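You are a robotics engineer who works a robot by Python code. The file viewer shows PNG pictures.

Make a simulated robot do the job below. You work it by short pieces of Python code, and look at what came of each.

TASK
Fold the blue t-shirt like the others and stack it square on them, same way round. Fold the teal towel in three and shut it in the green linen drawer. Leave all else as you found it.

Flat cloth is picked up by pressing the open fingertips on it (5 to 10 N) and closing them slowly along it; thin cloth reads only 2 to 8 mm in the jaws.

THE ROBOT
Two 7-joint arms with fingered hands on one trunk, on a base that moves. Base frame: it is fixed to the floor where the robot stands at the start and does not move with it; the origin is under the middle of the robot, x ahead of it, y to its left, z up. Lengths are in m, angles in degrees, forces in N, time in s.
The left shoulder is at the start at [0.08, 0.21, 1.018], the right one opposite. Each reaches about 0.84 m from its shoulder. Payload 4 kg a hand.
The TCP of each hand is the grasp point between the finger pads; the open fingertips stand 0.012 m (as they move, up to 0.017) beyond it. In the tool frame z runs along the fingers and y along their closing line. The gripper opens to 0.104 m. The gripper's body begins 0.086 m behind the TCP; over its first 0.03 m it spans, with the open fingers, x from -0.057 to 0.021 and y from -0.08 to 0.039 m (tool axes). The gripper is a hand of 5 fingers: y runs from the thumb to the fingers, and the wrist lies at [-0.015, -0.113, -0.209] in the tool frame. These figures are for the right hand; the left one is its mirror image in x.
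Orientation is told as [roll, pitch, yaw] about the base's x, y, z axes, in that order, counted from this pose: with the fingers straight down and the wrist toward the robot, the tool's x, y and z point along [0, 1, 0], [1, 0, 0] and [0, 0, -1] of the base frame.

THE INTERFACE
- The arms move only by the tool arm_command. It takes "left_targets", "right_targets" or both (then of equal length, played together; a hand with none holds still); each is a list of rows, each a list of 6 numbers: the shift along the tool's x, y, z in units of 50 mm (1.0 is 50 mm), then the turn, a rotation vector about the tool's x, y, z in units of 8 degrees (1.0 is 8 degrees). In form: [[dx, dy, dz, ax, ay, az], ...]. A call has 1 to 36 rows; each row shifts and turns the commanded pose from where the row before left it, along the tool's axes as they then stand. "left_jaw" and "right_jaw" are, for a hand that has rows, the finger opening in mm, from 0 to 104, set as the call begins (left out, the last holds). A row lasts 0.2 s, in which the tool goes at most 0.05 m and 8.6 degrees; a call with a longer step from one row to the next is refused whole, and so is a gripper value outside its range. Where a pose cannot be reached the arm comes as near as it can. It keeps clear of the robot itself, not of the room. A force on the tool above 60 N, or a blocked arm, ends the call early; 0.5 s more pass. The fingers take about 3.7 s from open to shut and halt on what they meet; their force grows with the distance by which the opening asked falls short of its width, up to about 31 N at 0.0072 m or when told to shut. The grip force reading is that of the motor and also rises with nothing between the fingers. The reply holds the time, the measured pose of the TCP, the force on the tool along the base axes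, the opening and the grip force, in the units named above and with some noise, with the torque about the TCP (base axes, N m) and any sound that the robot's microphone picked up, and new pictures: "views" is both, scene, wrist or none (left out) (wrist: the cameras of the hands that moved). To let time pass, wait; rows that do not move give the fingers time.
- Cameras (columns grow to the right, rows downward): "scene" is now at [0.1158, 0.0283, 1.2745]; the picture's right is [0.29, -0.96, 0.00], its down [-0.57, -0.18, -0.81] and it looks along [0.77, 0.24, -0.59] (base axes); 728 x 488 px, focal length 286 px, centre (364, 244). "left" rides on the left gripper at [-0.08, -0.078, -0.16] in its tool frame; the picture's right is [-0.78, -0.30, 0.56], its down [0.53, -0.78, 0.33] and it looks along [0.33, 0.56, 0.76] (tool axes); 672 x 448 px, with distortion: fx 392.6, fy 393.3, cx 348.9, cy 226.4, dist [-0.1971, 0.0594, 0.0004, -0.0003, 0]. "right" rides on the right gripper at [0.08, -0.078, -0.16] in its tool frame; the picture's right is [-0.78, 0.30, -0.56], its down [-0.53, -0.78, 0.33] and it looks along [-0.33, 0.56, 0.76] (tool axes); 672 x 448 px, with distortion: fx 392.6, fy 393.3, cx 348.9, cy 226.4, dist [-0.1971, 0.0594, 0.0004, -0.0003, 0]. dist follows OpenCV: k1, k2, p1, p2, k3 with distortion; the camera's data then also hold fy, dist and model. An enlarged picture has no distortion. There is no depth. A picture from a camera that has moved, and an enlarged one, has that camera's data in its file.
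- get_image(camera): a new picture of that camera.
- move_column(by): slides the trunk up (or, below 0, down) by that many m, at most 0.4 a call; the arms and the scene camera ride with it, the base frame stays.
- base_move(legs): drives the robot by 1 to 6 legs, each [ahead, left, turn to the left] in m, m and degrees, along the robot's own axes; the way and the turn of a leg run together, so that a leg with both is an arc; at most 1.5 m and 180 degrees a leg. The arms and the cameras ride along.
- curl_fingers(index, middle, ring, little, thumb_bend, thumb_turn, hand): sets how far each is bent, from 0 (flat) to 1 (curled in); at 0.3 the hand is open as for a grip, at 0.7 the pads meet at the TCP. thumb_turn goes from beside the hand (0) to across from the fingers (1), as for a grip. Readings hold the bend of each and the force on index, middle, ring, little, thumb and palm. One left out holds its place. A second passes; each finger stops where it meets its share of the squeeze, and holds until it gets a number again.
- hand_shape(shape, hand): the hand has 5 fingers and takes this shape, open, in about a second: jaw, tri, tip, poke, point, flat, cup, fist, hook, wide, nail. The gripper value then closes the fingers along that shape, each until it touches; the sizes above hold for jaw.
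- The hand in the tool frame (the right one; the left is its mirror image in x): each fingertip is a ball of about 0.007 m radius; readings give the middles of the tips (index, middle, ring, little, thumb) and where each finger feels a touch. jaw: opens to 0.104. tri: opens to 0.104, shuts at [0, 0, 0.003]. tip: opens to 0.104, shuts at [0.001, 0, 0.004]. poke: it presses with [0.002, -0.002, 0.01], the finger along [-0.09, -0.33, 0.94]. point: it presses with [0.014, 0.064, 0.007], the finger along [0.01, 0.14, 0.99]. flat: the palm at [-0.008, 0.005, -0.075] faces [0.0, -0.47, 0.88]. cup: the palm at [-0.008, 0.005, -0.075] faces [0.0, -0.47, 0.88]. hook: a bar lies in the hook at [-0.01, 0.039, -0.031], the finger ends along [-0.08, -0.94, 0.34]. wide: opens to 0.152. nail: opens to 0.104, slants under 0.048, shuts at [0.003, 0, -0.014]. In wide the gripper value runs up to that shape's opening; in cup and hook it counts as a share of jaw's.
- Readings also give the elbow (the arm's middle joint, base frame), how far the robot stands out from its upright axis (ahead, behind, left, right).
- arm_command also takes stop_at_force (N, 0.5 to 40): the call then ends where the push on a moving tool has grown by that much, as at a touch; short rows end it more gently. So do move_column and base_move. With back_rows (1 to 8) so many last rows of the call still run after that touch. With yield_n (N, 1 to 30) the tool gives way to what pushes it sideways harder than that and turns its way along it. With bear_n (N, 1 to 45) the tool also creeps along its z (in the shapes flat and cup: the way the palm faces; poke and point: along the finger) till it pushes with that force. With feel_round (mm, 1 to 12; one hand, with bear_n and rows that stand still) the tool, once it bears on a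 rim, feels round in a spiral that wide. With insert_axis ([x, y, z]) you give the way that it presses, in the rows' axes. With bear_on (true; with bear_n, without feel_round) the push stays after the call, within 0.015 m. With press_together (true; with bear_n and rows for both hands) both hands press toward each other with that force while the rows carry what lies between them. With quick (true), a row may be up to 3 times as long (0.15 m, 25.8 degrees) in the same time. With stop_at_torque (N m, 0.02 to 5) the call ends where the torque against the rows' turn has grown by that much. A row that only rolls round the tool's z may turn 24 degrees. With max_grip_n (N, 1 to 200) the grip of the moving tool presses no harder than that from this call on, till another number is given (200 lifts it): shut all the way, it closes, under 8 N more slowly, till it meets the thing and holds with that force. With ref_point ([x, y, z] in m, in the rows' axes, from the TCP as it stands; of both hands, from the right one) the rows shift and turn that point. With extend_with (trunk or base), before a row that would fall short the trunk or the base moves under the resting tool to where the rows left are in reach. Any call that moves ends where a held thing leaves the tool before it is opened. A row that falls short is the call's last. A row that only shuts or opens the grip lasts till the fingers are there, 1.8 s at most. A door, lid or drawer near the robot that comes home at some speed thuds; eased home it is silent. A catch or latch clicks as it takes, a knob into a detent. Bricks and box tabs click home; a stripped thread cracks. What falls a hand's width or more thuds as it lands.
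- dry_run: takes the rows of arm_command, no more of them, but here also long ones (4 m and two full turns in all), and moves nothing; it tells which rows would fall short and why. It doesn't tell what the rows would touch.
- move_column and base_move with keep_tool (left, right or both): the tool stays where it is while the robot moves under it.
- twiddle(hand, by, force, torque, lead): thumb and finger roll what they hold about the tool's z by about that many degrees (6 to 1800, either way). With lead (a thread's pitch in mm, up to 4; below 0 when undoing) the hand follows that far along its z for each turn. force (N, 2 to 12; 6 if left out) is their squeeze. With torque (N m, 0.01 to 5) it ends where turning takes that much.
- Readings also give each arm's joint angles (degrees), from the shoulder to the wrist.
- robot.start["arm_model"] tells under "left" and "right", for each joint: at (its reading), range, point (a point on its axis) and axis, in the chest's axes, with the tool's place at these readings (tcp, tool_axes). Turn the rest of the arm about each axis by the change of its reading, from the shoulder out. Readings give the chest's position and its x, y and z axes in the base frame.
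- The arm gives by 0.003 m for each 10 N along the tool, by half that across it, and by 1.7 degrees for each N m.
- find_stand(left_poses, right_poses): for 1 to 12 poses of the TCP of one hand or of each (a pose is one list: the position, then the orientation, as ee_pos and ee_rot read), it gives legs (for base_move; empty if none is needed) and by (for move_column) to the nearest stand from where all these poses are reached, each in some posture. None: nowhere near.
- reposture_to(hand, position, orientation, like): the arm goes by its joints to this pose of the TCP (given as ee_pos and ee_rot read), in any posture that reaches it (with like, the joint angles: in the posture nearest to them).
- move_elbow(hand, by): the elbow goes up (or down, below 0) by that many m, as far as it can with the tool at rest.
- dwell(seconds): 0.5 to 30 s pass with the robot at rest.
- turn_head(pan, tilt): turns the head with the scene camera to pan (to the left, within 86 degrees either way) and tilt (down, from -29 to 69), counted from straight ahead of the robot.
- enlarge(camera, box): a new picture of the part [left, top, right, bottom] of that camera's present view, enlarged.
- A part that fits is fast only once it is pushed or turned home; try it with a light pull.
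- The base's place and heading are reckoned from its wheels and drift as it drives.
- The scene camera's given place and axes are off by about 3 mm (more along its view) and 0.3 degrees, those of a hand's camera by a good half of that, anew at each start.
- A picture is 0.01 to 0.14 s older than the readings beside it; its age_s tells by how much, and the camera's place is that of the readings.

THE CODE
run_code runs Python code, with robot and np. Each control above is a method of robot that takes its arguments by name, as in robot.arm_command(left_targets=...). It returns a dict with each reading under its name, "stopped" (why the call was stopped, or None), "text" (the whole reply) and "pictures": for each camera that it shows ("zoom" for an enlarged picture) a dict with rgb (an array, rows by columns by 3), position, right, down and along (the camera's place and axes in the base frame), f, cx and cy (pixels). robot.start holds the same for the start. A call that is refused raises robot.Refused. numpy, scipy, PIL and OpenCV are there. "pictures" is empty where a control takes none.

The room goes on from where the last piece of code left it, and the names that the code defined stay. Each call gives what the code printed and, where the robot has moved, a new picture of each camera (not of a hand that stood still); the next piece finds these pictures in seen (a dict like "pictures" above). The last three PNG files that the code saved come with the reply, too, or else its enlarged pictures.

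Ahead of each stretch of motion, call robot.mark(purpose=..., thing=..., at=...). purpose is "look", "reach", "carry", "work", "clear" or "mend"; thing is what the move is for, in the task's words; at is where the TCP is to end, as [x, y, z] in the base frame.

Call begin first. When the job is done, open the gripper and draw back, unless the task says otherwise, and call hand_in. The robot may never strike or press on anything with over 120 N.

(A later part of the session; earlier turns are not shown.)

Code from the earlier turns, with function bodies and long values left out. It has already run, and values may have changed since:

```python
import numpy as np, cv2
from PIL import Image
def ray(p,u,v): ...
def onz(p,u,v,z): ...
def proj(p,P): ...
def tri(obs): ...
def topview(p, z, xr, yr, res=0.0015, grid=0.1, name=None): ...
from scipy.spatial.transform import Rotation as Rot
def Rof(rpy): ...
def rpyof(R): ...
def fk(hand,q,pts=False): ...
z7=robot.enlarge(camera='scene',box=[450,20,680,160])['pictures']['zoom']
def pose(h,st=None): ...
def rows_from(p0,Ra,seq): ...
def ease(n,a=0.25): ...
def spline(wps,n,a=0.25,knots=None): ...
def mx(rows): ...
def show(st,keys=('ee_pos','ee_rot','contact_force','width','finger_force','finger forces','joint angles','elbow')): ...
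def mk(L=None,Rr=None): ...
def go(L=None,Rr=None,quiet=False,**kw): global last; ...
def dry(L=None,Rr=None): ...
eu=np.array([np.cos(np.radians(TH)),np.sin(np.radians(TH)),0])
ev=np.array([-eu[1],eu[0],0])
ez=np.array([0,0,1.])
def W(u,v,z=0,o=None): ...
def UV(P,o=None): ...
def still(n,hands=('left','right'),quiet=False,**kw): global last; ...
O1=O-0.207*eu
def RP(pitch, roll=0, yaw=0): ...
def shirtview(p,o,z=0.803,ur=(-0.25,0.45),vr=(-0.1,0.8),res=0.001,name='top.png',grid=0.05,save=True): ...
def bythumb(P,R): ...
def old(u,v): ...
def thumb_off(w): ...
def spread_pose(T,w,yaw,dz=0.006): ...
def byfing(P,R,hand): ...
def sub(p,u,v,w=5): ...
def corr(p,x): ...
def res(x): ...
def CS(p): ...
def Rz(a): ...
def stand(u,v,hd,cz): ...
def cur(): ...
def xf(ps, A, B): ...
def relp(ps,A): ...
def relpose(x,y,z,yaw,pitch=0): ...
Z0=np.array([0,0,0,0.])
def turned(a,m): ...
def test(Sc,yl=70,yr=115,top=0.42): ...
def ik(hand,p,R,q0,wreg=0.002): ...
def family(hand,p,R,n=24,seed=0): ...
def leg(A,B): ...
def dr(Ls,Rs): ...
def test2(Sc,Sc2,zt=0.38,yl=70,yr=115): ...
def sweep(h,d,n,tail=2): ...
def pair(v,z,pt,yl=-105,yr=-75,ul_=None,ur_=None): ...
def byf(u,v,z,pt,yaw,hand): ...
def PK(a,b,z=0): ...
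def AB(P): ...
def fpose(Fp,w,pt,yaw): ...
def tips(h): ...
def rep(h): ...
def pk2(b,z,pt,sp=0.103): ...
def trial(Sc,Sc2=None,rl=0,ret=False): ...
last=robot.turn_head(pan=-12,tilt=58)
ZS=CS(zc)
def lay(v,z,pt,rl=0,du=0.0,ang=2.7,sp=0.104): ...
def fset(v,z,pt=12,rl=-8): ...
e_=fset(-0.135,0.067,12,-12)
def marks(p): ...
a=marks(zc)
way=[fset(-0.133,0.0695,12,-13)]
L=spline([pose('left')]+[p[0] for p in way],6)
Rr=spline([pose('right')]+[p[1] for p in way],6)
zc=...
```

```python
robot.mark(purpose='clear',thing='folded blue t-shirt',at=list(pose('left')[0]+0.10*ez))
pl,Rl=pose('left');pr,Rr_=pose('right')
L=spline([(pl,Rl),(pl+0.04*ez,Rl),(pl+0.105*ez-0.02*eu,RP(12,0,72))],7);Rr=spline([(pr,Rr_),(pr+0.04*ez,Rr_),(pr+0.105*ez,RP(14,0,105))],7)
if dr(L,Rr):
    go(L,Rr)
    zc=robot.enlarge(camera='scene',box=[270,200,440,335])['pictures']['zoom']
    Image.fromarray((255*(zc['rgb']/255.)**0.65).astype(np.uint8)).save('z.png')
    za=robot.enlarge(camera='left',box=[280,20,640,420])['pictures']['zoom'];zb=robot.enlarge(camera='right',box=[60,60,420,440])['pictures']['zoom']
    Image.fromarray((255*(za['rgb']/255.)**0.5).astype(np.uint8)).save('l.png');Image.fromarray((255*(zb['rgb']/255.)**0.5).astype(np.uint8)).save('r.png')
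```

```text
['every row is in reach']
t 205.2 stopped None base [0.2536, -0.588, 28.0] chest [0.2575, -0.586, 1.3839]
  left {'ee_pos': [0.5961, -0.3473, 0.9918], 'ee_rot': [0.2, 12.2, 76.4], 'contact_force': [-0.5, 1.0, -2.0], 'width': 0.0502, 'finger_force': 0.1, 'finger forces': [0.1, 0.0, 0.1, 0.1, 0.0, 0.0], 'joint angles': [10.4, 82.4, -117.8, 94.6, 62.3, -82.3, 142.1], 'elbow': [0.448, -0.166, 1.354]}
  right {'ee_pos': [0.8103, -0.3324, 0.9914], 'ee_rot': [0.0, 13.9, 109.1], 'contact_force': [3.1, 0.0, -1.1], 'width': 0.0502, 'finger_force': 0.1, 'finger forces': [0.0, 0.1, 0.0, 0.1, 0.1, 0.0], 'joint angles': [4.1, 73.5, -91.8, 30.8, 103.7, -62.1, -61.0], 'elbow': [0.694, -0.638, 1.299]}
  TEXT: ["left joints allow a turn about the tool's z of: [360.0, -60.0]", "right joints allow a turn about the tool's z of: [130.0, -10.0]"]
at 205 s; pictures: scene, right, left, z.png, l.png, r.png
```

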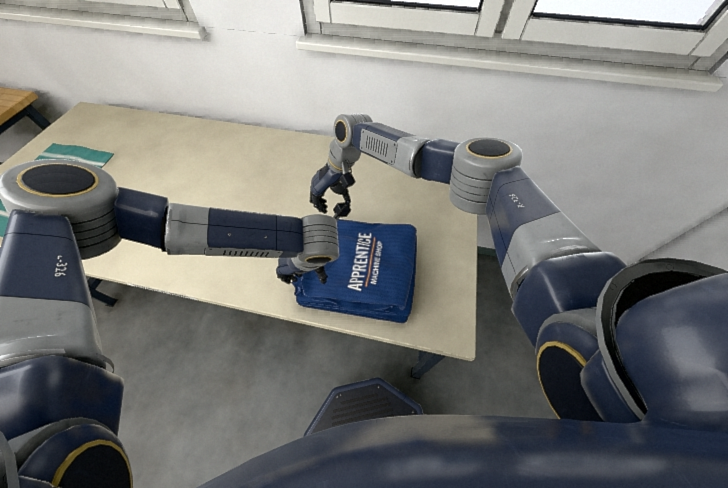

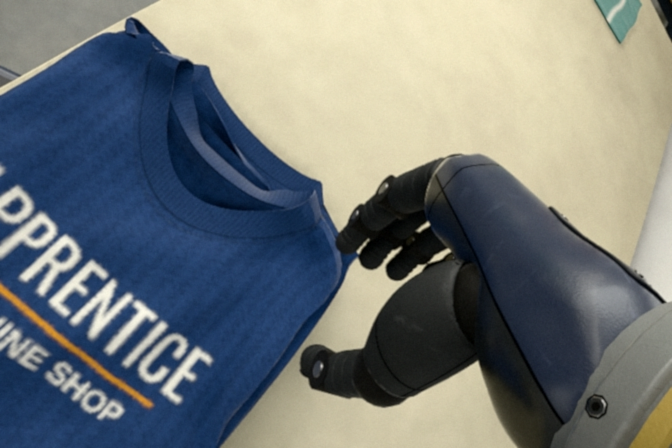

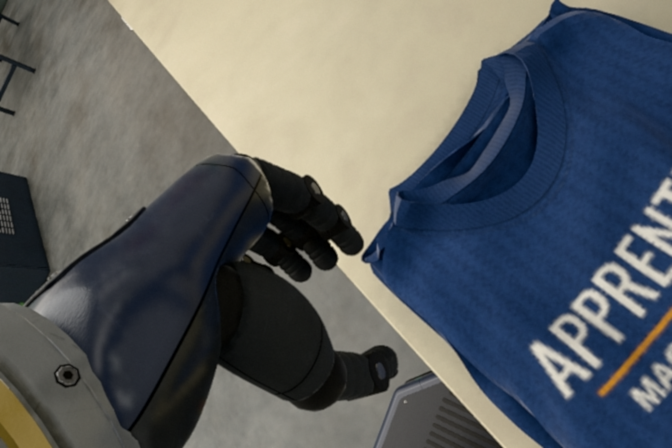

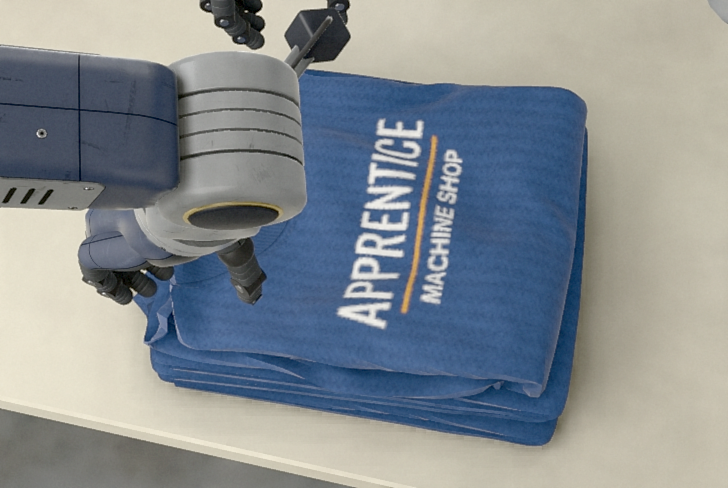

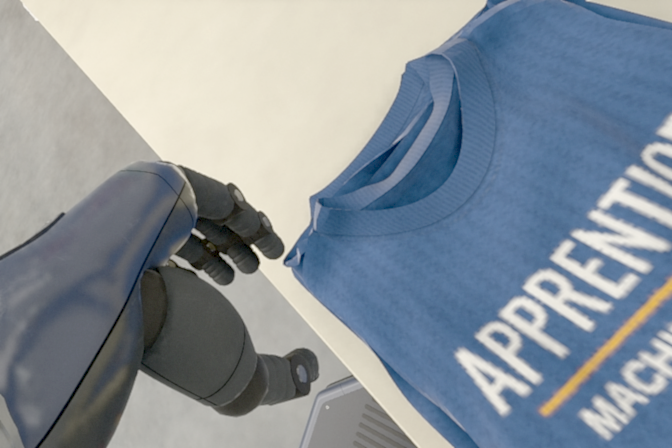

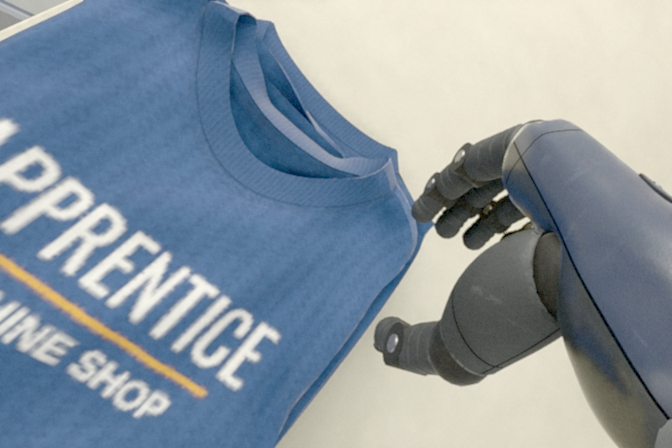

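```python
pl_,pr_=seen['left'],seen['right']; z_=CS(zc)
for n,ob in [('orange near end',[(pl_,600,395),(z_,403,313)]),('orange far end',[(pr_,151,407),(z_,436,138)]),('collar near tip',[(pl_,398,195),(pr_,190,62)]),('collar far tip',[(pl_,505,55),(pr_,317,192)]),
             ('hem near corner',[(pl_,363,261),(pr_,128,18),(z_,146,342)]),('neck front',[(pl_,516,189),(pr_,188,199)]),('stack near tip',[(pl_,390,190),(pr_,208,66)]),('stack far tip',[(pl_,483,60),(pr_,321,182)])]:
    X,e=tri(ob);print(n,UV(X,O1),round(X[2],3),e)
# stack print height from two head views
def orange(p):
    im=p['rgb'].astype(int); m=(im[...,0]>im[...,2]+45)&(im[...,0]>im[...,1]+25)&(im[...,0]>110); v,u=np.nonzero(m); return u,v
print(tri([(ZS,338,275),(CS(z7),432,266)]),tri([(ZS,364,131),(CS(z7),323,120)]))
ims=[shirtview(p,O1,z=0.88,ur=(-0.18,0.18),vr=(-0.45,-0.02),res=0.0009,save=False) for p in (z_,pl_,pr_)]
Image.fromarray(np.hstack(ims)).save('h.png')
```

```text
orange near end [-0.0814 -0.2879] 0.896 [0.0003, 0.0003]
orange far end [ 0.0869 -0.2805] 0.877 [0.0014, 0.0014]
collar near tip [-0.0743 -0.0953] 0.892 [0.0002, 0.0002]
collar far tip [ 0.0625 -0.0867] 0.886 [0.0021, 0.0021]
hem near corner [-0.1357 -0.1022] 0.877 [0.0008, 0.0012, 0.0008]
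neck front [-0.0053 -0.1431] 0.802 [0.0021, 0.0021]
stack near tip [-0.0788 -0.0649] 0.848 [0.0002, 0.0002]
stack far tip [ 0.0631 -0.0578] 0.852 [0.0001, 0.0001]
(array([ 0.6398, -0.4547,  0.858 ]), [0.0022, 0.0022]) (array([ 0.8076, -0.4351,  0.858 ]), [0.0022, 0.0022])
at 205 s; pictures: h.png
```

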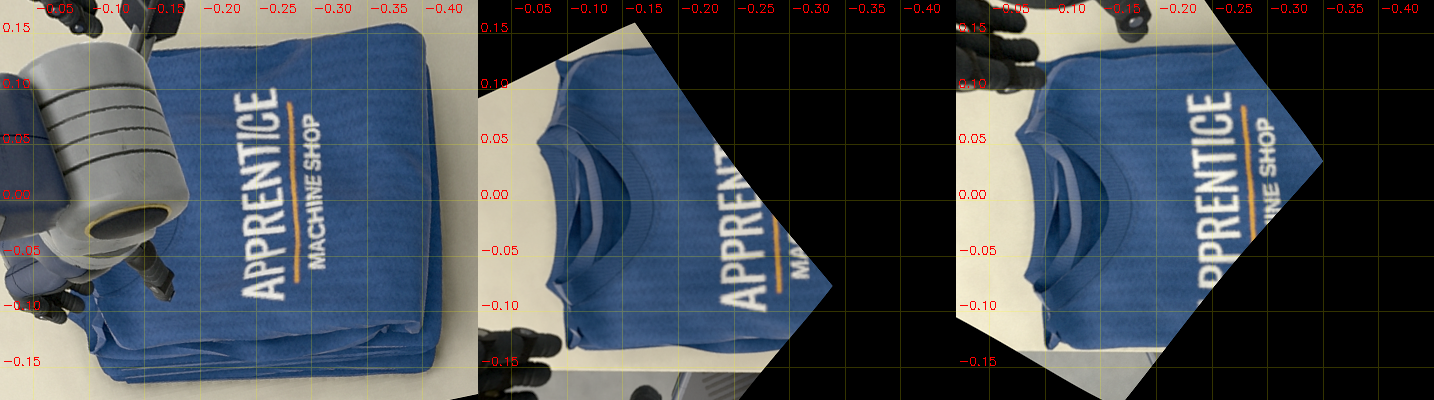

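```python
def sp_pose(hand,u,vt,zt,pt,yaw):
    R=RP(pt,0,yaw); return (W(u,vt,zt+0.007,O1)-R@np.array([0,-0.052,0.003]),R)
PL=sp_pose('left',-0.103,-0.192,0.069,3,84); PR=sp_pose('right',0.100,-0.186,0.069,3,100)
robot.mark(purpose='work',thing='folded blue t-shirt, collar end',at=list(PL[0]))
for h in ('left','right'):
    last=robot.curl_fingers(hand=h,index=0.68,middle=0.68,ring=0.68,little=0.68,thumb_bend=0.36)
print(last['left_fingertips'],last['right_fingertips'])
last=robot.move_column(by=-0.06)
L=spline([pose('left'),(PL[0]+0.035*ez,PL[1]),(PL[0]+0.002*ez,PL[1])],6);Rr=spline([pose('right'),(PR[0]+0.035*ez,PR[1]),(PR[0]+0.002*ez,PR[1])],6)
if dr(L,Rr):
    go(L,Rr,quiet=True); still(3); print(last['left_mean force'],last['right_mean force'])
    for h in ('left','right'): print(h,[(UV(t,O1).round(3),round(t[2],3)) for t in tips(h)])
```

```text
[[-0.0063, 0.009, 0.0035], [0.0106, 0.0101, 0.0043], [0.0273, 0.0103, 0.0002], [0.0417, 0.0118, -0.0132], [0.0035, -0.0518, 0.0029]] [[0.0058, 0.0101, 0.0039], [-0.011, 0.0103, 0.0042], [-0.0276, 0.0107, 0.0002], [-0.0432, 0.0117, -0.0125], [-0.0031, -0.0514, 0.0029]]
['every row is in reach']
  TEXT: ["left joints allow a turn about the tool's z of: [360.0, -50.0]", "right joints allow a turn about the tool's z of: [20.0, 0.0]"]
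t 211.3 stopped None base [0.2536, -0.588, 28.0] chest [0.2567, -0.5864, 1.3238]
  left {'ee_pos': [0.6167, -0.3212, 0.8791], 'ee_rot': [0.0, 3.0, 87.8], 'contact_force': [-0.6, -0.2, 4.8], 'width': 0.0471, 'finger_force': 0.1, 'finger forces': [0.0, 0.1, 0.0, 0.1, 0.0, 0.0], 'joint angles': [2.1, 75.0, -121.6, 78.6, 59.9, -85.6, 150.3], 'elbow': [0.47, -0.204, 1.256]}
  right {'ee_pos': [0.8034, -0.303, 0.878], 'ee_rot': [0.3, 2.9, 103.9], 'contact_force': [3.0, -1.9, 2.0], 'width': 0.0471, 'finger_force': 0.0, 'finger forces': [0.0, 0.1, 0.0, 0.0, 0.1, 0.0], 'joint angles': [0.4, 65.1, -82.6, 20.6, 108.8, -53.3, -71.6], 'elbow': [0.672, -0.628, 1.195]}
[-0.62, -0.18, 4.72] [3.02, -1.95, 1.9]
left [(array([-0.09 , -0.131]), np.float64(0.875)), (array([-0.107, -0.129]), np.float64(0.875)), (array([-0.123, -0.126]), np.float64(0.878)), (array([-0.137, -0.122]), np.float64(0.892)), (array([-0.106, -0.19 ]), np.float64(0.879))]
right [(array([ 0.083, -0.127]), np.float64(0.873)), (array([ 0.1  , -0.124]), np.float64(0.873)), (array([ 0.116, -0.12 ]), np.float64(0.877)), (array([ 0.131, -0.115]), np.float64(0.89)), (array([ 0.102, -0.185]), np.float64(0.878))]
at 211 s; pictures: scene, right, left
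```

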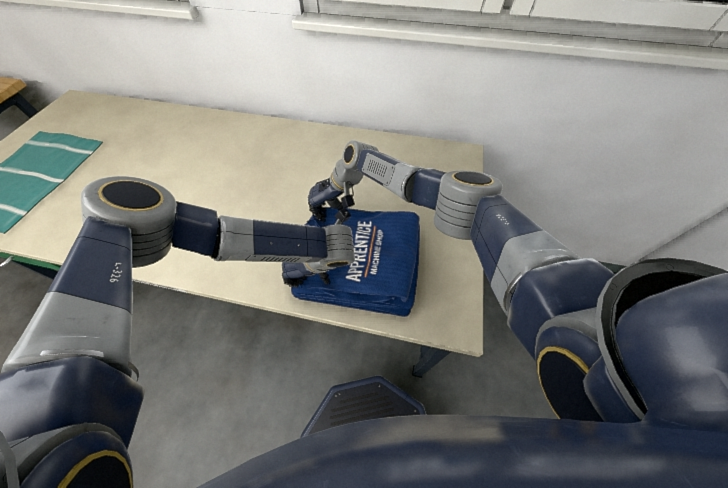

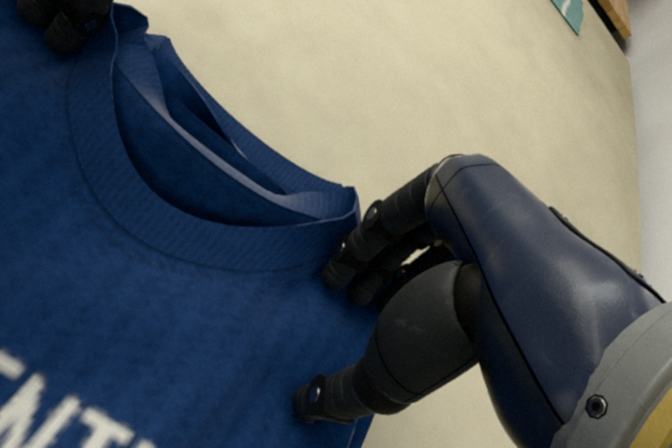

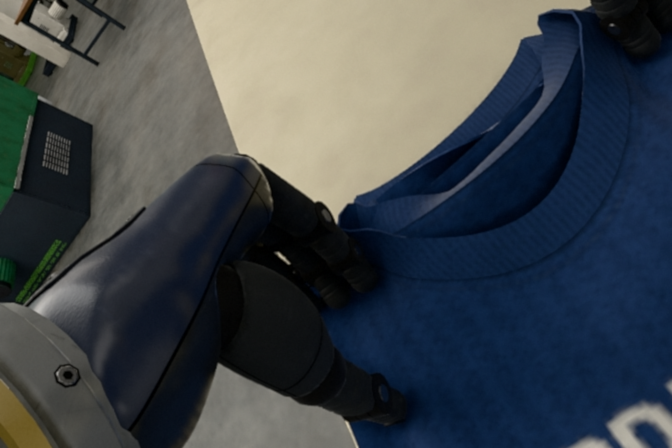

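```python
PL=sp_pose('left',-0.103,-0.191,0.0672,-1,84); PR=sp_pose('right',0.100,-0.186,0.0660,-1,100)
go([PL]*2,[PR]*2,quiet=True); still(3,quiet=True); print(last['left_mean force'],last['right_mean force'])
for h in ('left','right'):
    last=robot.curl_fingers(hand=h,index=0.28,middle=0.28,ring=0.28,little=0.28)
for h in ('left','right'): print(h,[(UV(t,O1).round(3),round(t[2],3)) for t in tips(h)])
show(last)
zc=robot.enlarge(camera='scene',box=[265,190,440,330])['pictures']['zoom']
Image.fromarray((255*(zc['rgb']/255.)**0.65).astype(np.uint8)).save('z.png')
ims=[shirtview(robot.get_image(camera=h)['pictures'][h],O1,z=0.875,ur=(-0.17,0.17),vr=(-0.27,-0.02),res=0.0005,save=False) for h in ('left','right')]
Image.fromarray(np.hstack(ims)).save('h.png')
```

```text
TEXT: ["left joints allow a turn about the tool's z of: [360.0, -50.0]", "right joints allow a turn about the tool's z of: [20.0, -10.0]"]
[-0.66, -0.17, 5.48] [1.81, -0.44, 3.8]
left [(array([-0.085, -0.08 ]), np.float64(0.878)), (array([-0.101, -0.08 ]), np.float64(0.875)), (array([-0.119, -0.074]), np.float64(0.879)), (array([-0.135, -0.084]), np.float64(0.897)), (array([-0.106, -0.192]), np.float64(0.875))]
right [(array([ 0.081, -0.102]), np.float64(0.873)), (array([ 0.096, -0.102]), np.float64(0.873)), (array([ 0.11 , -0.081]), np.float64(0.877)), (array([ 0.125, -0.082]), np.float64(0.895)), (array([ 0.104, -0.187]), np.float64(0.875))]
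t 215.4 stopped None base [0.2536, -0.588, 28.0] chest [0.2563, -0.5878, 1.3238]
  left {'ee_pos': [0.6169, -0.3226, 0.8786], 'ee_rot': [-0.2, -0.9, 88.3], 'contact_force': [-1.9, -0.4, 4.3], 'width': 0.0992, 'finger_force': 0.0, 'finger forces': [0.0, 0.0, 0.0, 0.0, 0.1, 0.1], 'joint angles': [-1.0, 74.1, -122.1, 76.7, 59.2, -88.6, 152.4], 'elbow': [0.477, -0.218, 1.252]}
  right {'ee_pos': [0.8052, -0.3057, 0.8786], 'ee_rot': [-0.2, -0.9, 104.0], 'contact_force': [2.6, -4.5, 5.0], 'width': 0.073, 'finger_force': 0.1, 'finger forces': [0.0, 0.0, 0.0, 0.1, 0.0, 0.1], 'joint angles': [3.2, 63.5, -80.4, 22.8, 109.9, -52.4, -75.1], 'elbow': [0.673, -0.642, 1.187]}
at 216 s; pictures: scene, right, left, z.png, h.png
```

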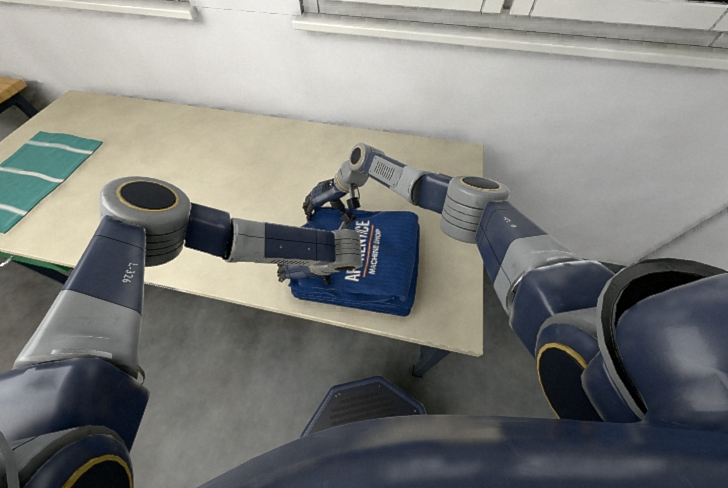

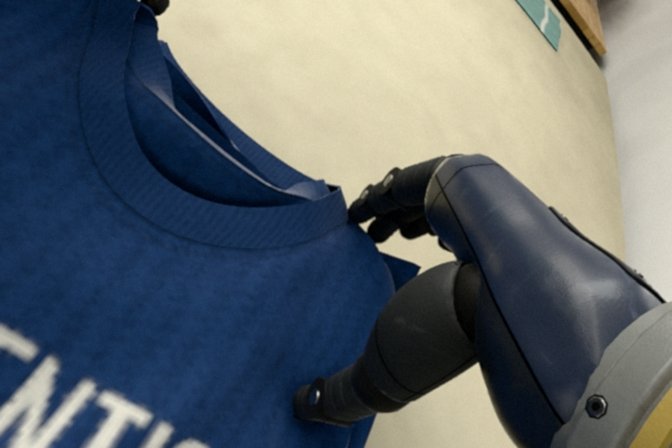

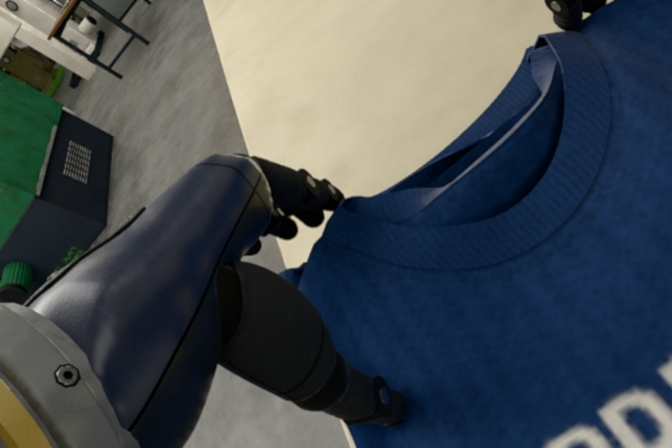

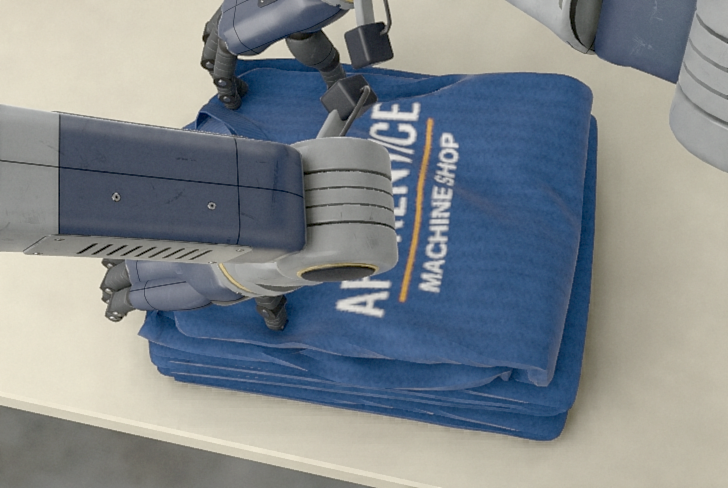

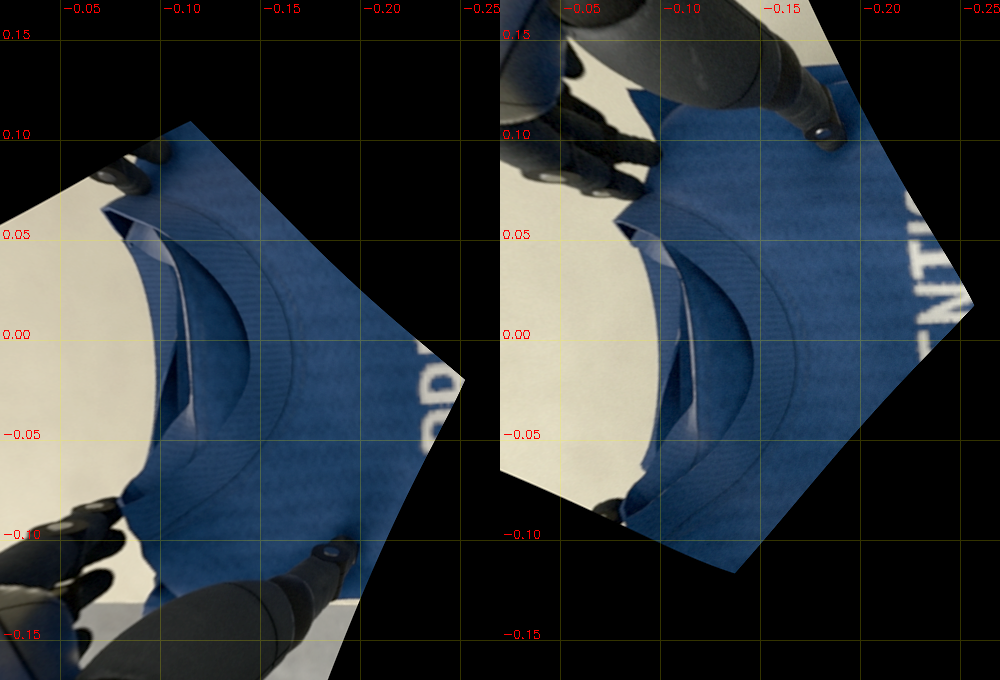

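```python
def fp(hand,u,v,z,pt,yaw):
    R=RP(pt,0,yaw); return (W(u,v,z+0.007,O1)-R@np.array([0.011 if hand=='left' else -0.011,0.061,0.003]),R)
pl,Rl=pose('left');pr,Rr_=pose('right')
PL=fp('left',-0.066,-0.378,0.073,4,66); PR=fp('right',0.092,-0.372,0.073,4,100)
L=spline([(pl,Rl),(pl+0.045*ez-0.004*ev,Rl),(PL[0]+0.052*ez+0.03*ev,PL[1]),(PL[0]+0.035*ez,PL[1]),PL],16)
Rr=spline([(pr,Rr_),(pr+0.045*ez-0.004*ev,Rr_),(PR[0]+0.052*ez+0.03*ev,PR[1]),(PR[0]+0.035*ez,PR[1]),PR],16)
if dr(L,Rr):
    robot.mark(purpose='work',thing='folded blue t-shirt, fold end',at=list(PL[0]))
    go(L,Rr,quiet=True); still(5,bear_n=6)
    for h in ('left','right'): print(h,[(UV(t,O1).round(3),round(t[2],3)) for t in tips(h)])
    zc=robot.enlarge(camera='scene',box=[265,190,460,340])['pictures']['zoom']
    Image.fromarray((255*(zc['rgb']/255.)**0.65).astype(np.uint8)).save('z.png')
```

```text
['every row is in reach']
  TEXT: ["left joints allow a turn about the tool's z of: [360.0, -50.0]", "right joints allow a turn about the tool's z of: [20.0, -10.0]", 'stopped in row 3 (right hand): the held thing left the tool; the commanded pose is now the measured one']
t 222.6 stopped None base [0.2536, -0.588, 28.0] chest [0.2575, -0.5862, 1.3238]
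  left {'ee_pos': [0.6164, -0.3239, 0.8965], 'ee_rot': [-0.1, -1.2, 88.3], 'contact_force': [-0.6, -0.4, 0.1], 'width': 0.0992, 'finger_force': 0.0, 'finger forces': [0.1, 0.1, 0.0, 0.1, 0.0, 0.1], 'joint angles': [-0.4, 75.9, -120.6, 79.5, 59.9, -91.2, 152.6], 'elbow': [0.477, -0.214, 1.261]}
  right {'ee_pos': [0.8047, -0.3049, 0.8956], 'ee_rot': [-0.1, -0.9, 104.1], 'contact_force': [2.2, -2.1, -0.2], 'width': 0.0977, 'finger_force': 0.1, 'finger forces': [0.0, 0.0, 0.1, 0.1, 0.0, 0.0], 'joint angles': [6.0, 65.3, -84.0, 28.1, 110.6, -52.2, -71.2], 'elbow': [0.682, -0.652, 1.197]}
left [(array([-0.085, -0.081]), np.float64(0.896)), (array([-0.102, -0.079]), np.float64(0.894)), (array([-0.119, -0.076]), np.float64(0.897)), (array([-0.135, -0.085]), np.float64(0.915)), (array([-0.106, -0.193]), np.float64(0.892))]
right [(array([ 0.075, -0.078]), np.float64(0.895)), (array([ 0.092, -0.074]), np.float64(0.893)), (array([ 0.109, -0.07 ]), np.float64(0.897)), (array([ 0.123, -0.073]), np.float64(0.916)), (array([ 0.104, -0.188]), np.float64(0.893))]
at 223 s; pictures: scene, right, left, z.png
```

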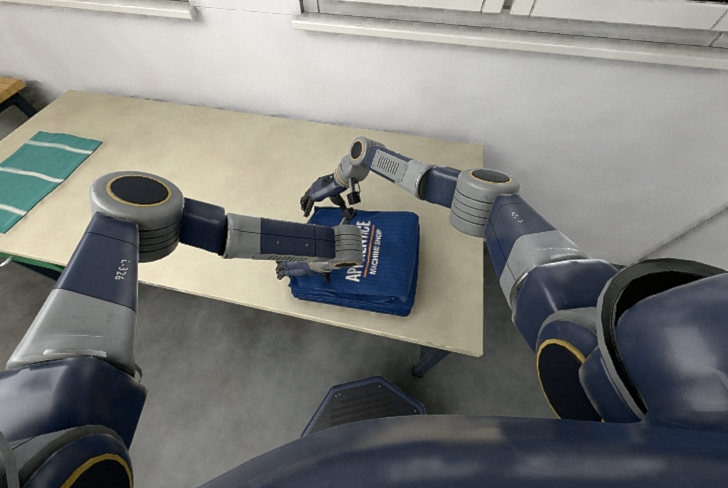

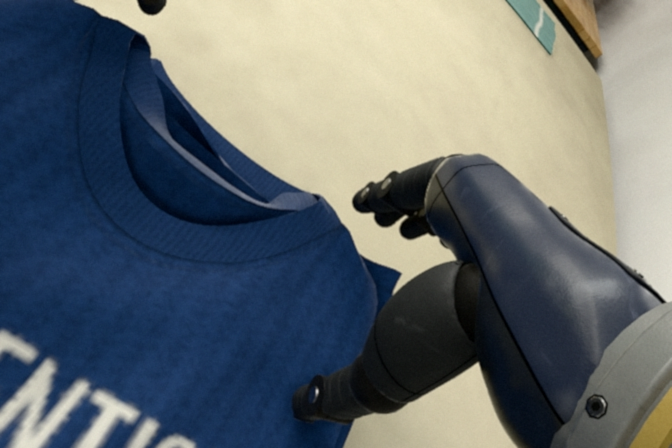

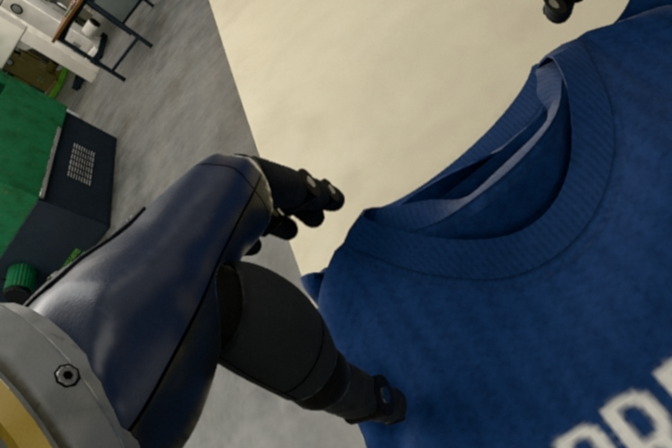

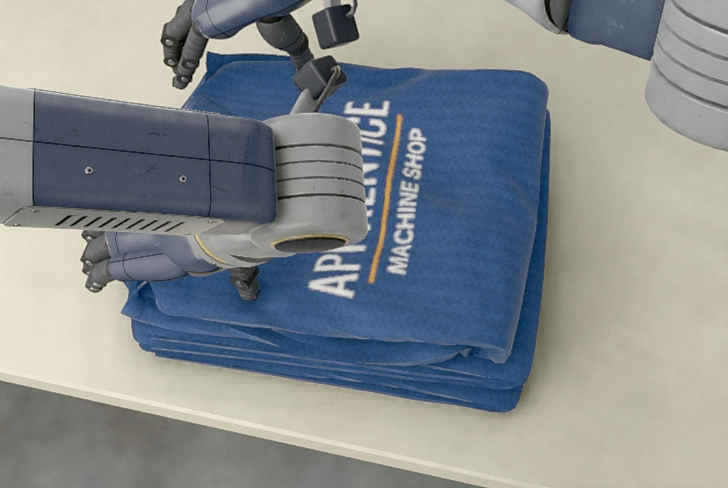

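```python
pl,Rl=pose('left');pr,Rr_=pose('right')
L=spline([(pl,Rl),(pl+0.03*ez-0.006*ev,Rl),(PL[0]+0.052*ez+0.03*ev,PL[1]),(PL[0]+0.035*ez,PL[1]),PL],15)
Rr=spline([(pr,Rr_),(pr+0.03*ez-0.006*ev,Rr_),(PR[0]+0.052*ez+0.03*ev,PR[1]),(PR[0]+0.035*ez,PR[1]),PR],15)
if dr(L,Rr):
    go(L,Rr,quiet=True,left_jaw=104,right_jaw=104)
    if not last['stopped']: still(5,bear_n=6)
    for h in ('left','right'): print(h,[(UV(t,O1).round(3),round(t[2],3)) for t in tips(h)])
    zc=robot.enlarge(camera='scene',box=[265,190,460,340])['pictures']['zoom']
    Image.fromarray((255*(zc['rgb']/255.)**0.65).astype(np.uint8)).save('z.png')
```

```text
['every row is in reach']
  TEXT: ["left joints allow a turn about the tool's z of: [200.0, -20.0]", "right joints allow a turn about the tool's z of: [40.0, -100.0]"]
t 228.4 stopped None base [0.2536, -0.588, 28.0] chest [0.2567, -0.5891, 1.3245]
  left {'ee_pos': [0.6539, -0.6181, 0.8818], 'ee_rot': [0.0, 3.6, 70.0], 'contact_force': [0.5, 0.1, 4.6], 'width': 0.0977, 'finger_force': 0.0, 'finger forces': [0.1, 0.0, 0.1, 0.0, 0.0, 0.0], 'joint angles': [-50.6, 69.5, -104.5, 36.9, 64.5, -89.1, 137.9], 'elbow': [0.494, -0.456, 1.224]}
  right {'ee_pos': [0.8251, -0.6032, 0.8836], 'ee_rot': [-0.3, 3.7, 103.9], 'contact_force': [1.9, -1.2, 2.9], 'width': 0.0942, 'finger_force': 0.1, 'finger forces': [0.0, 0.1, 0.0, 0.0, 0.0, 0.0], 'joint angles': [58.0, 62.7, -97.6, 62.4, 102.9, -61.2, -80.5], 'elbow': [0.645, -0.887, 1.189]}
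left [(array([-0.052, -0.389]), np.float64(0.875)), (array([-0.066, -0.381]), np.float64(0.874)), (array([-0.081, -0.372]), np.float64(0.878)), (array([-0.097, -0.368]), np.float64(0.898)), (array([-0.106, -0.492]), np.float64(0.883))]
right [(array([ 0.075, -0.382]), np.float64(0.877)), (array([ 0.091, -0.376]), np.float64(0.876)), (array([ 0.107, -0.373]), np.float64(0.88)), (array([ 0.124, -0.372]), np.float64(0.898)), (array([ 0.101, -0.493]), np.float64(0.886))]
at 229 s; pictures: scene, right, left, z.png
```

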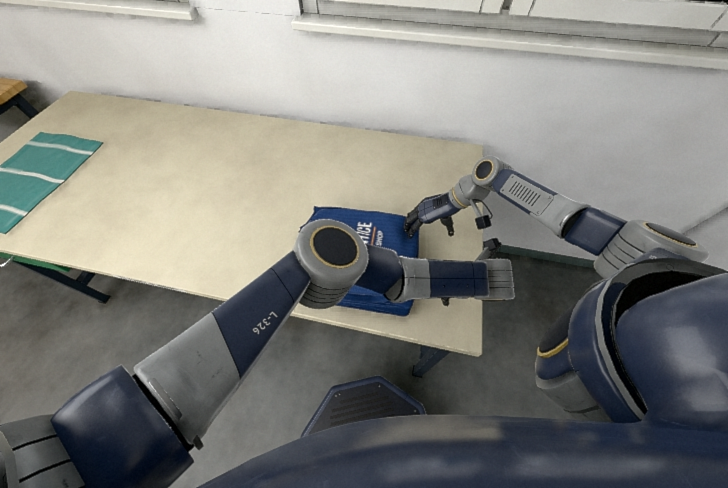

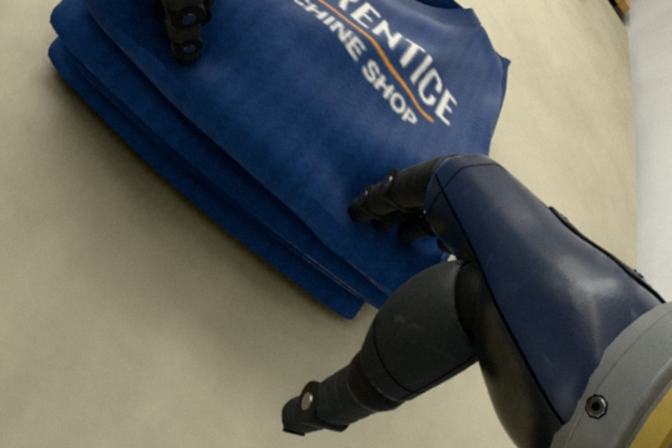

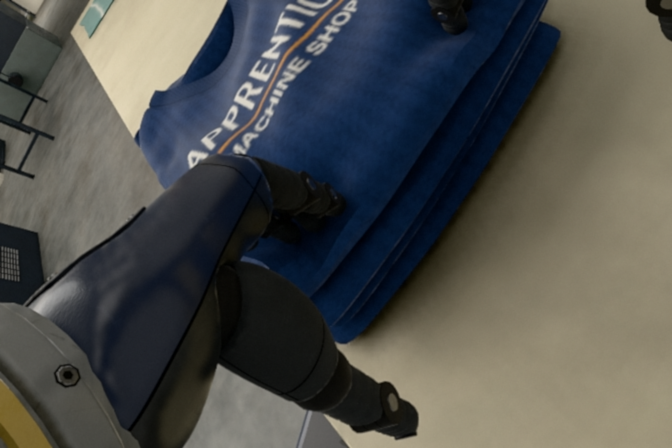

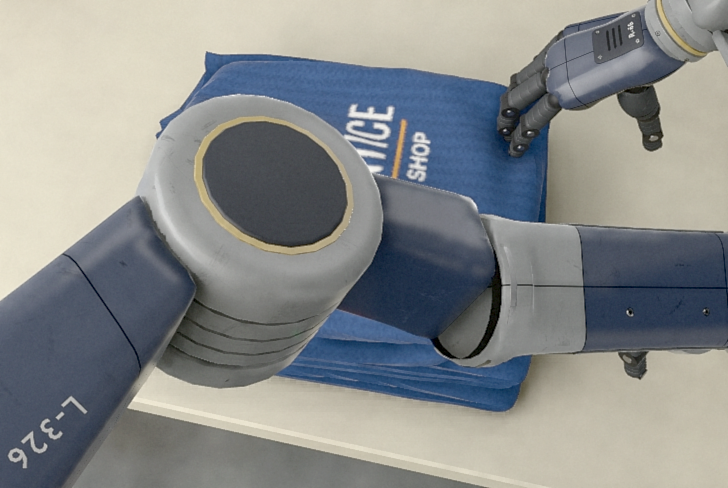

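```python
C=cur()
def rel(x,y,z,yaw=0,pt=0): 
    p=xf((np.array([x,y,0.0]),Rz(yaw)@Rof([0,pt,0])),Z0,np.r_[cur()[:3],0]); p[0][2]=z; return p
tl=rel(0.50,0.20,0.99,-10); tr=rel(0.50,-0.16,0.99,10)
tl=rel(0.47,0.27,0.99,-10); tr=rel(0.60,-0.13,1.0,10)
robot.mark(purpose='clear',thing='folded blue t-shirt',at=list(tl[0]))
pl,Rl=pose('left');pr,Rr_=pose('right')
L=spline([(pl,Rl),(pl+0.06*ez,Rl),rel(0.42,-0.05,0.99,20),tl],18);Rr=spline([(pr,Rr_),(pr+0.06*ez,Rr_),rel(0.56,-0.22,0.99,50),tr],18)
print(mx(rows_from(pl,Rl,L)),mx(rows_from(pr,Rr_,Rr)))
if dr(L,Rr):
    go(L,Rr)
    zc=robot.enlarge(camera='scene',box=[265,190,460,340])['pictures']['zoom']
    Image.fromarray((255*(zc['rgb']/255.)**0.65).astype(np.uint8)).save('z.png')
    Image.fromarray(np.hstack([shirtview(CS(zc),O1,z=0.885,ur=(-0.22,0.22),vr=(-0.5,-0.02),res=0.0008,save=False),shirtview(ZS,O1,z=0.856,ur=(-0.22,0.22),vr=(-0.5,-0.02),res=0.0008,save=False)])).save('st.png')
```

```text
(np.float64(0.05227415574068283), np.float64(4.758402510371162)) (np.float64(0.025569180359629545), np.float64(5.395626024167631))
['every row is in reach']
Traceback (most recent call last):
  File "code86", line 12, in <module>
    go(L,Rr)
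    ~~^^^^^^
  File "code7", line 42, in go
    last=robot.arm_command(**a)
Refused: row 7 steps farther than a row can; nothing moved
at 229 s; pictures: scene
```

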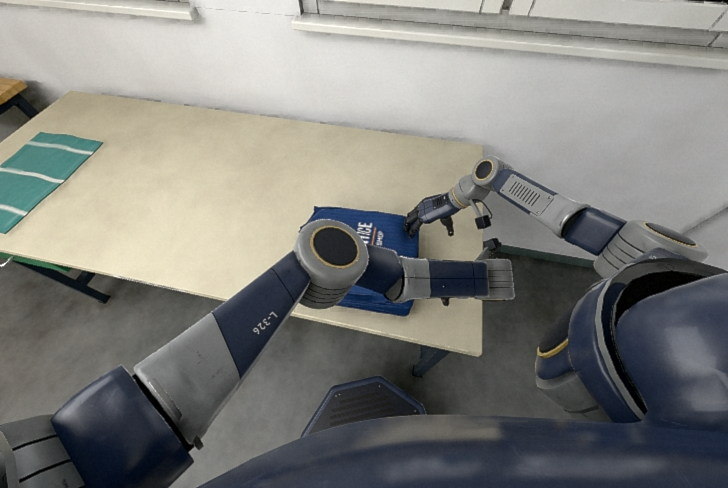

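```python
tl=rel(0.46,0.21,0.99,-8); tr=rel(0.46,-0.25,0.99,12)
L=spline([(pl,Rl),(pl+0.06*ez,Rl),rel(0.42,-0.05,0.99,20),tl],20);Rr=spline([(pr,Rr_),(pr+0.06*ez,Rr_),rel(0.49,-0.28,0.99,50),tr],20)
print(mx(rows_from(pl,Rl,L)),mx(rows_from(pr,Rr_,Rr)))
if dr(L,Rr):
    go(L,Rr)
    zc=robot.enlarge(camera='scene',box=[265,190,460,340])['pictures']['zoom']
    Image.fromarray((255*(zc['rgb']/255.)**0.65).astype(np.uint8)).save('z.png')
    Image.fromarray(np.hstack([shirtview(CS(zc),O1,z=0.885,ur=(-0.22,0.22),vr=(-0.5,-0.02),res=0.0008,save=False),shirtview(ZS,O1,z=0.856,ur=(-0.22,0.22),vr=(-0.5,-0.02),res=0.0008,save=False)])).save('st.png')
```

```text
(np.float64(0.04202344715151379), np.float64(3.8282431534613464)) (np.float64(0.017667548404683542), np.float64(4.729079294766741))
['every row is in reach']
t 236.8 stopped None base [0.2536, -0.588, 28.0] chest [0.2561, -0.587, 1.3245]
  left {'ee_pos': [0.5608, -0.186, 0.9853], 'ee_rot': [-0.3, 0.2, 20.1], 'contact_force': [-0.8, -1.2, -1.5], 'width': 0.0958, 'finger_force': 0.1, 'finger forces': [0.1, 0.0, 0.0, 0.0, 0.0, 0.1], 'joint angles': [51.8, 99.9, -129.9, 112.6, 31.4, -36.4, 91.4], 'elbow': [0.262, -0.074, 1.389]}
  right {'ee_pos': [0.7776, -0.5902, 0.9895], 'ee_rot': [-0.2, 0.5, 40.4], 'contact_force': [0.9, -0.6, 0.5], 'width': 0.0977, 'finger_force': 0.0, 'finger forces': [0.0, 0.1, 0.0, 0.0, 0.0, 0.0], 'joint angles': [75.7, 68.6, -104.6, 110.5, 45.2, -52.8, 33.8], 'elbow': [0.598, -0.957, 1.22]}
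  TEXT: ["left joints allow a turn about the tool's z of: [0.0, -130.0]", "right joints allow a turn about the tool's z of: [140.0, -190.0]"]
at 237 s; pictures: scene, right, left, z.png, st.png
```

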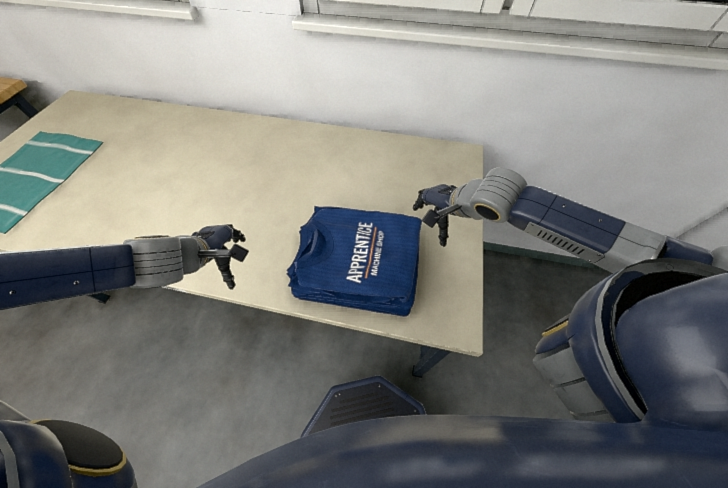

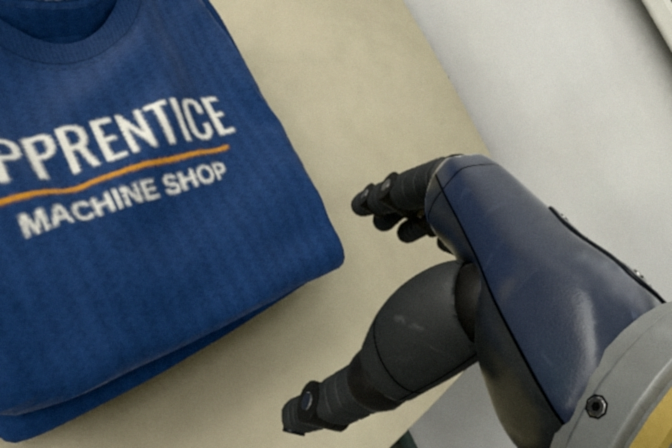

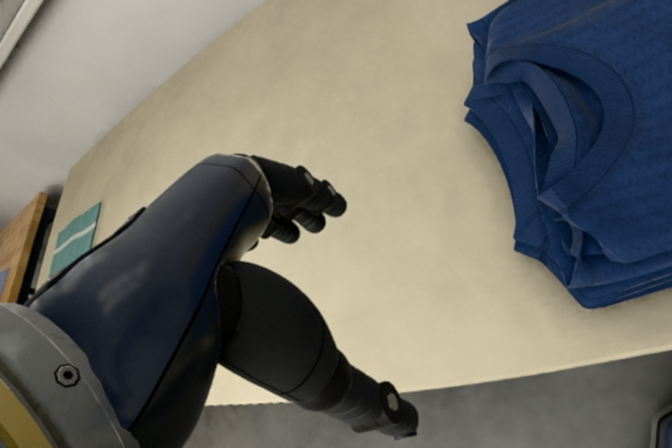

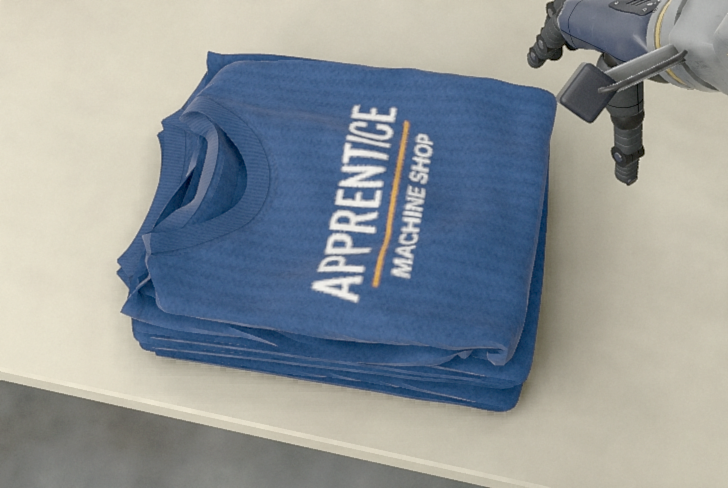

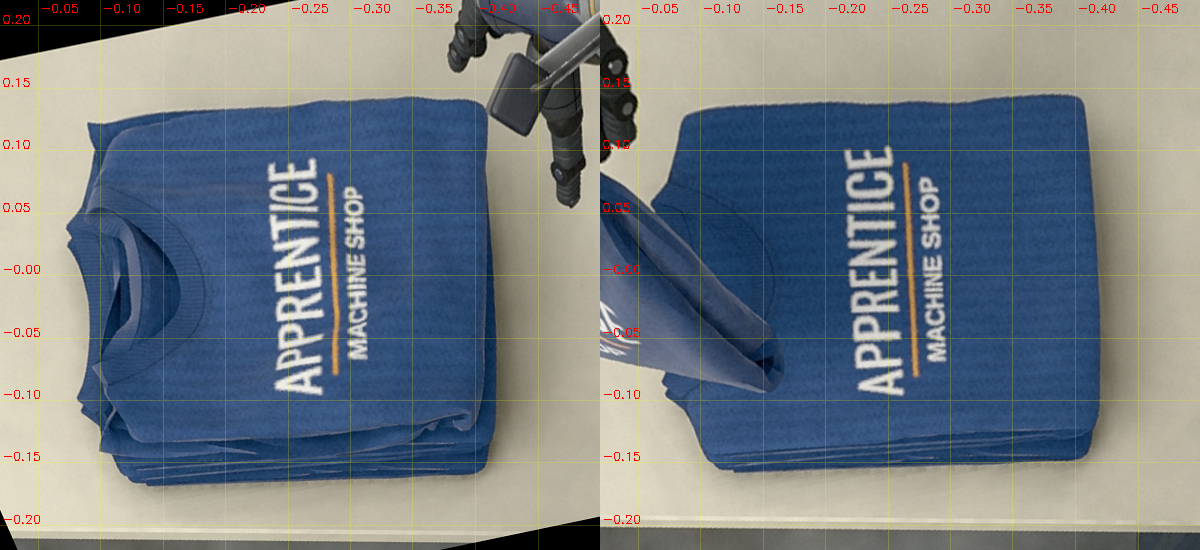

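```python
PL=sp_pose('left',-0.006,-0.202,0.077,5,84)
robot.mark(purpose='work',thing='folded blue t-shirt, back of the collar',at=list(PL[0]))
last=robot.curl_fingers(hand='left',index=0.68,middle=0.68,ring=0.68,little=0.68,thumb_bend=0.36)
pl,Rl=pose('left')
L=spline([(pl,Rl),(PL[0]+0.06*ez-0.02*eu,RP(4,0,72)),(PL[0]+0.035*ez,PL[1]),(PL[0]+0.003*ez,PL[1])],14)
print(mx(rows_from(pl,Rl,L)))
if dr(L,None):
    go(L,None,quiet=True); still(4,hands=('left',),bear_n=4)
    print([(UV(t,O1).round(3),round(t[2],3)) for t in tips('left')])
```

```text
(np.float64(0.02978341630633355), np.float64(6.680269709400677))
['every row is in reach']
  TEXT: ["left joints allow a turn about the tool's z of: [110.0, -40.0]"]
t 243.9 stopped None base [0.2536, -0.588, 28.0] chest [0.2573, -0.5879, 1.324]
  left {'ee_pos': [0.7135, -0.3259, 0.8784], 'ee_rot': [0.0, 5.0, 88.1], 'contact_force': [-0.3, 0.3, 0.0], 'width': 0.0475, 'finger_force': 0.1, 'finger forces': [0.0, 0.1, 0.0, 0.1, 0.0, 0.1], 'joint angles': [-7.0, 69.7, -107.1, 52.1, 57.0, -84.1, 131.2], 'elbow': [0.483, -0.246, 1.225]}
  right {'ee_pos': [0.7781, -0.5909, 0.9892], 'ee_rot': [-0.1, 0.5, 40.4], 'contact_force': [1.2, -0.9, -0.7], 'width': 0.0977, 'finger_force': 0.0, 'finger forces': [0.1, 0.0, 0.0, 0.1, 0.0, 0.1], 'joint angles': [75.7, 68.7, -104.6, 110.6, 45.2, -52.9, 33.9], 'elbow': [0.598, -0.957, 1.22]}
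[(array([ 0.007, -0.142]), np.float64(0.874)), (array([-0.011, -0.14 ]), np.float64(0.874)), (array([-0.027, -0.137]), np.float64(0.877)), (array([-0.042, -0.133]), np.float64(0.889)), (array([-0.004, -0.202]), np.float64(0.88))]
at 244 s; pictures: scene, left
```

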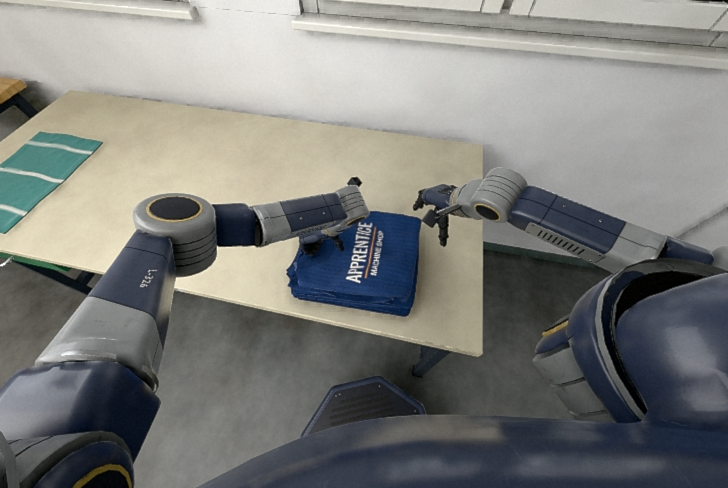

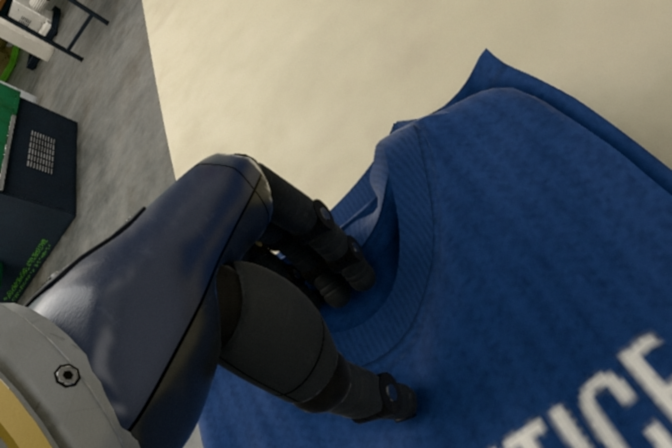

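```python
PL=sp_pose('left',-0.005,-0.202,0.068,1,84)
go([PL]*2,None,quiet=True); still(4,hands=('left',),bear_n=4,quiet=True); print(last['left_contact_force'],[(UV(t,O1).round(3),round(t[2],3)) for t in tips('left')])
p,R=pose('left')
go(spline([(p,R),(p+0.017*ev-0.0005*ez,R)],4),None,quiet=True); print(last['left_contact_force'])
last=robot.curl_fingers(hand='left',index=0.32,middle=0.32,ring=0.32,little=0.32)
print(last['left_contact_force'],[(UV(t,O1).round(3),round(t[2],3)) for t in tips('left')])
zc=robot.enlarge(camera='scene',box=[265,190,460,340])['pictures']['zoom']
Image.fromarray(shirtview(CS(zc),O1,z=0.885,ur=(-0.22,0.22),vr=(-0.5,-0.02),res=0.0008,save=False)).save('st.png')
```

```text
TEXT: ["left joints allow a turn about the tool's z of: [110.0, -40.0]"]
[-0.7, 0.8, 4.6] [(array([ 0.008, -0.141]), np.float64(0.869)), (array([-0.01 , -0.139]), np.float64(0.869)), (array([-0.026, -0.136]), np.float64(0.873)), (array([-0.04 , -0.133]), np.float64(0.885)), (array([-0.003, -0.203]), np.float64(0.871))]
  TEXT: ["left joints allow a turn about the tool's z of: [110.0, -40.0]"]
[-0.6, -4.0, 2.6]
[-0.8, -6.2, 9.7] [(array([ 0.009, -0.111]), np.float64(0.87)), (array([-0.007, -0.108]), np.float64(0.869)), (array([-0.02 , -0.094]), np.float64(0.871)), (array([-0.034, -0.087]), np.float64(0.889)), (array([-0.002, -0.189]), np.float64(0.874))]
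at 251 s; pictures: scene, left, st.png
```

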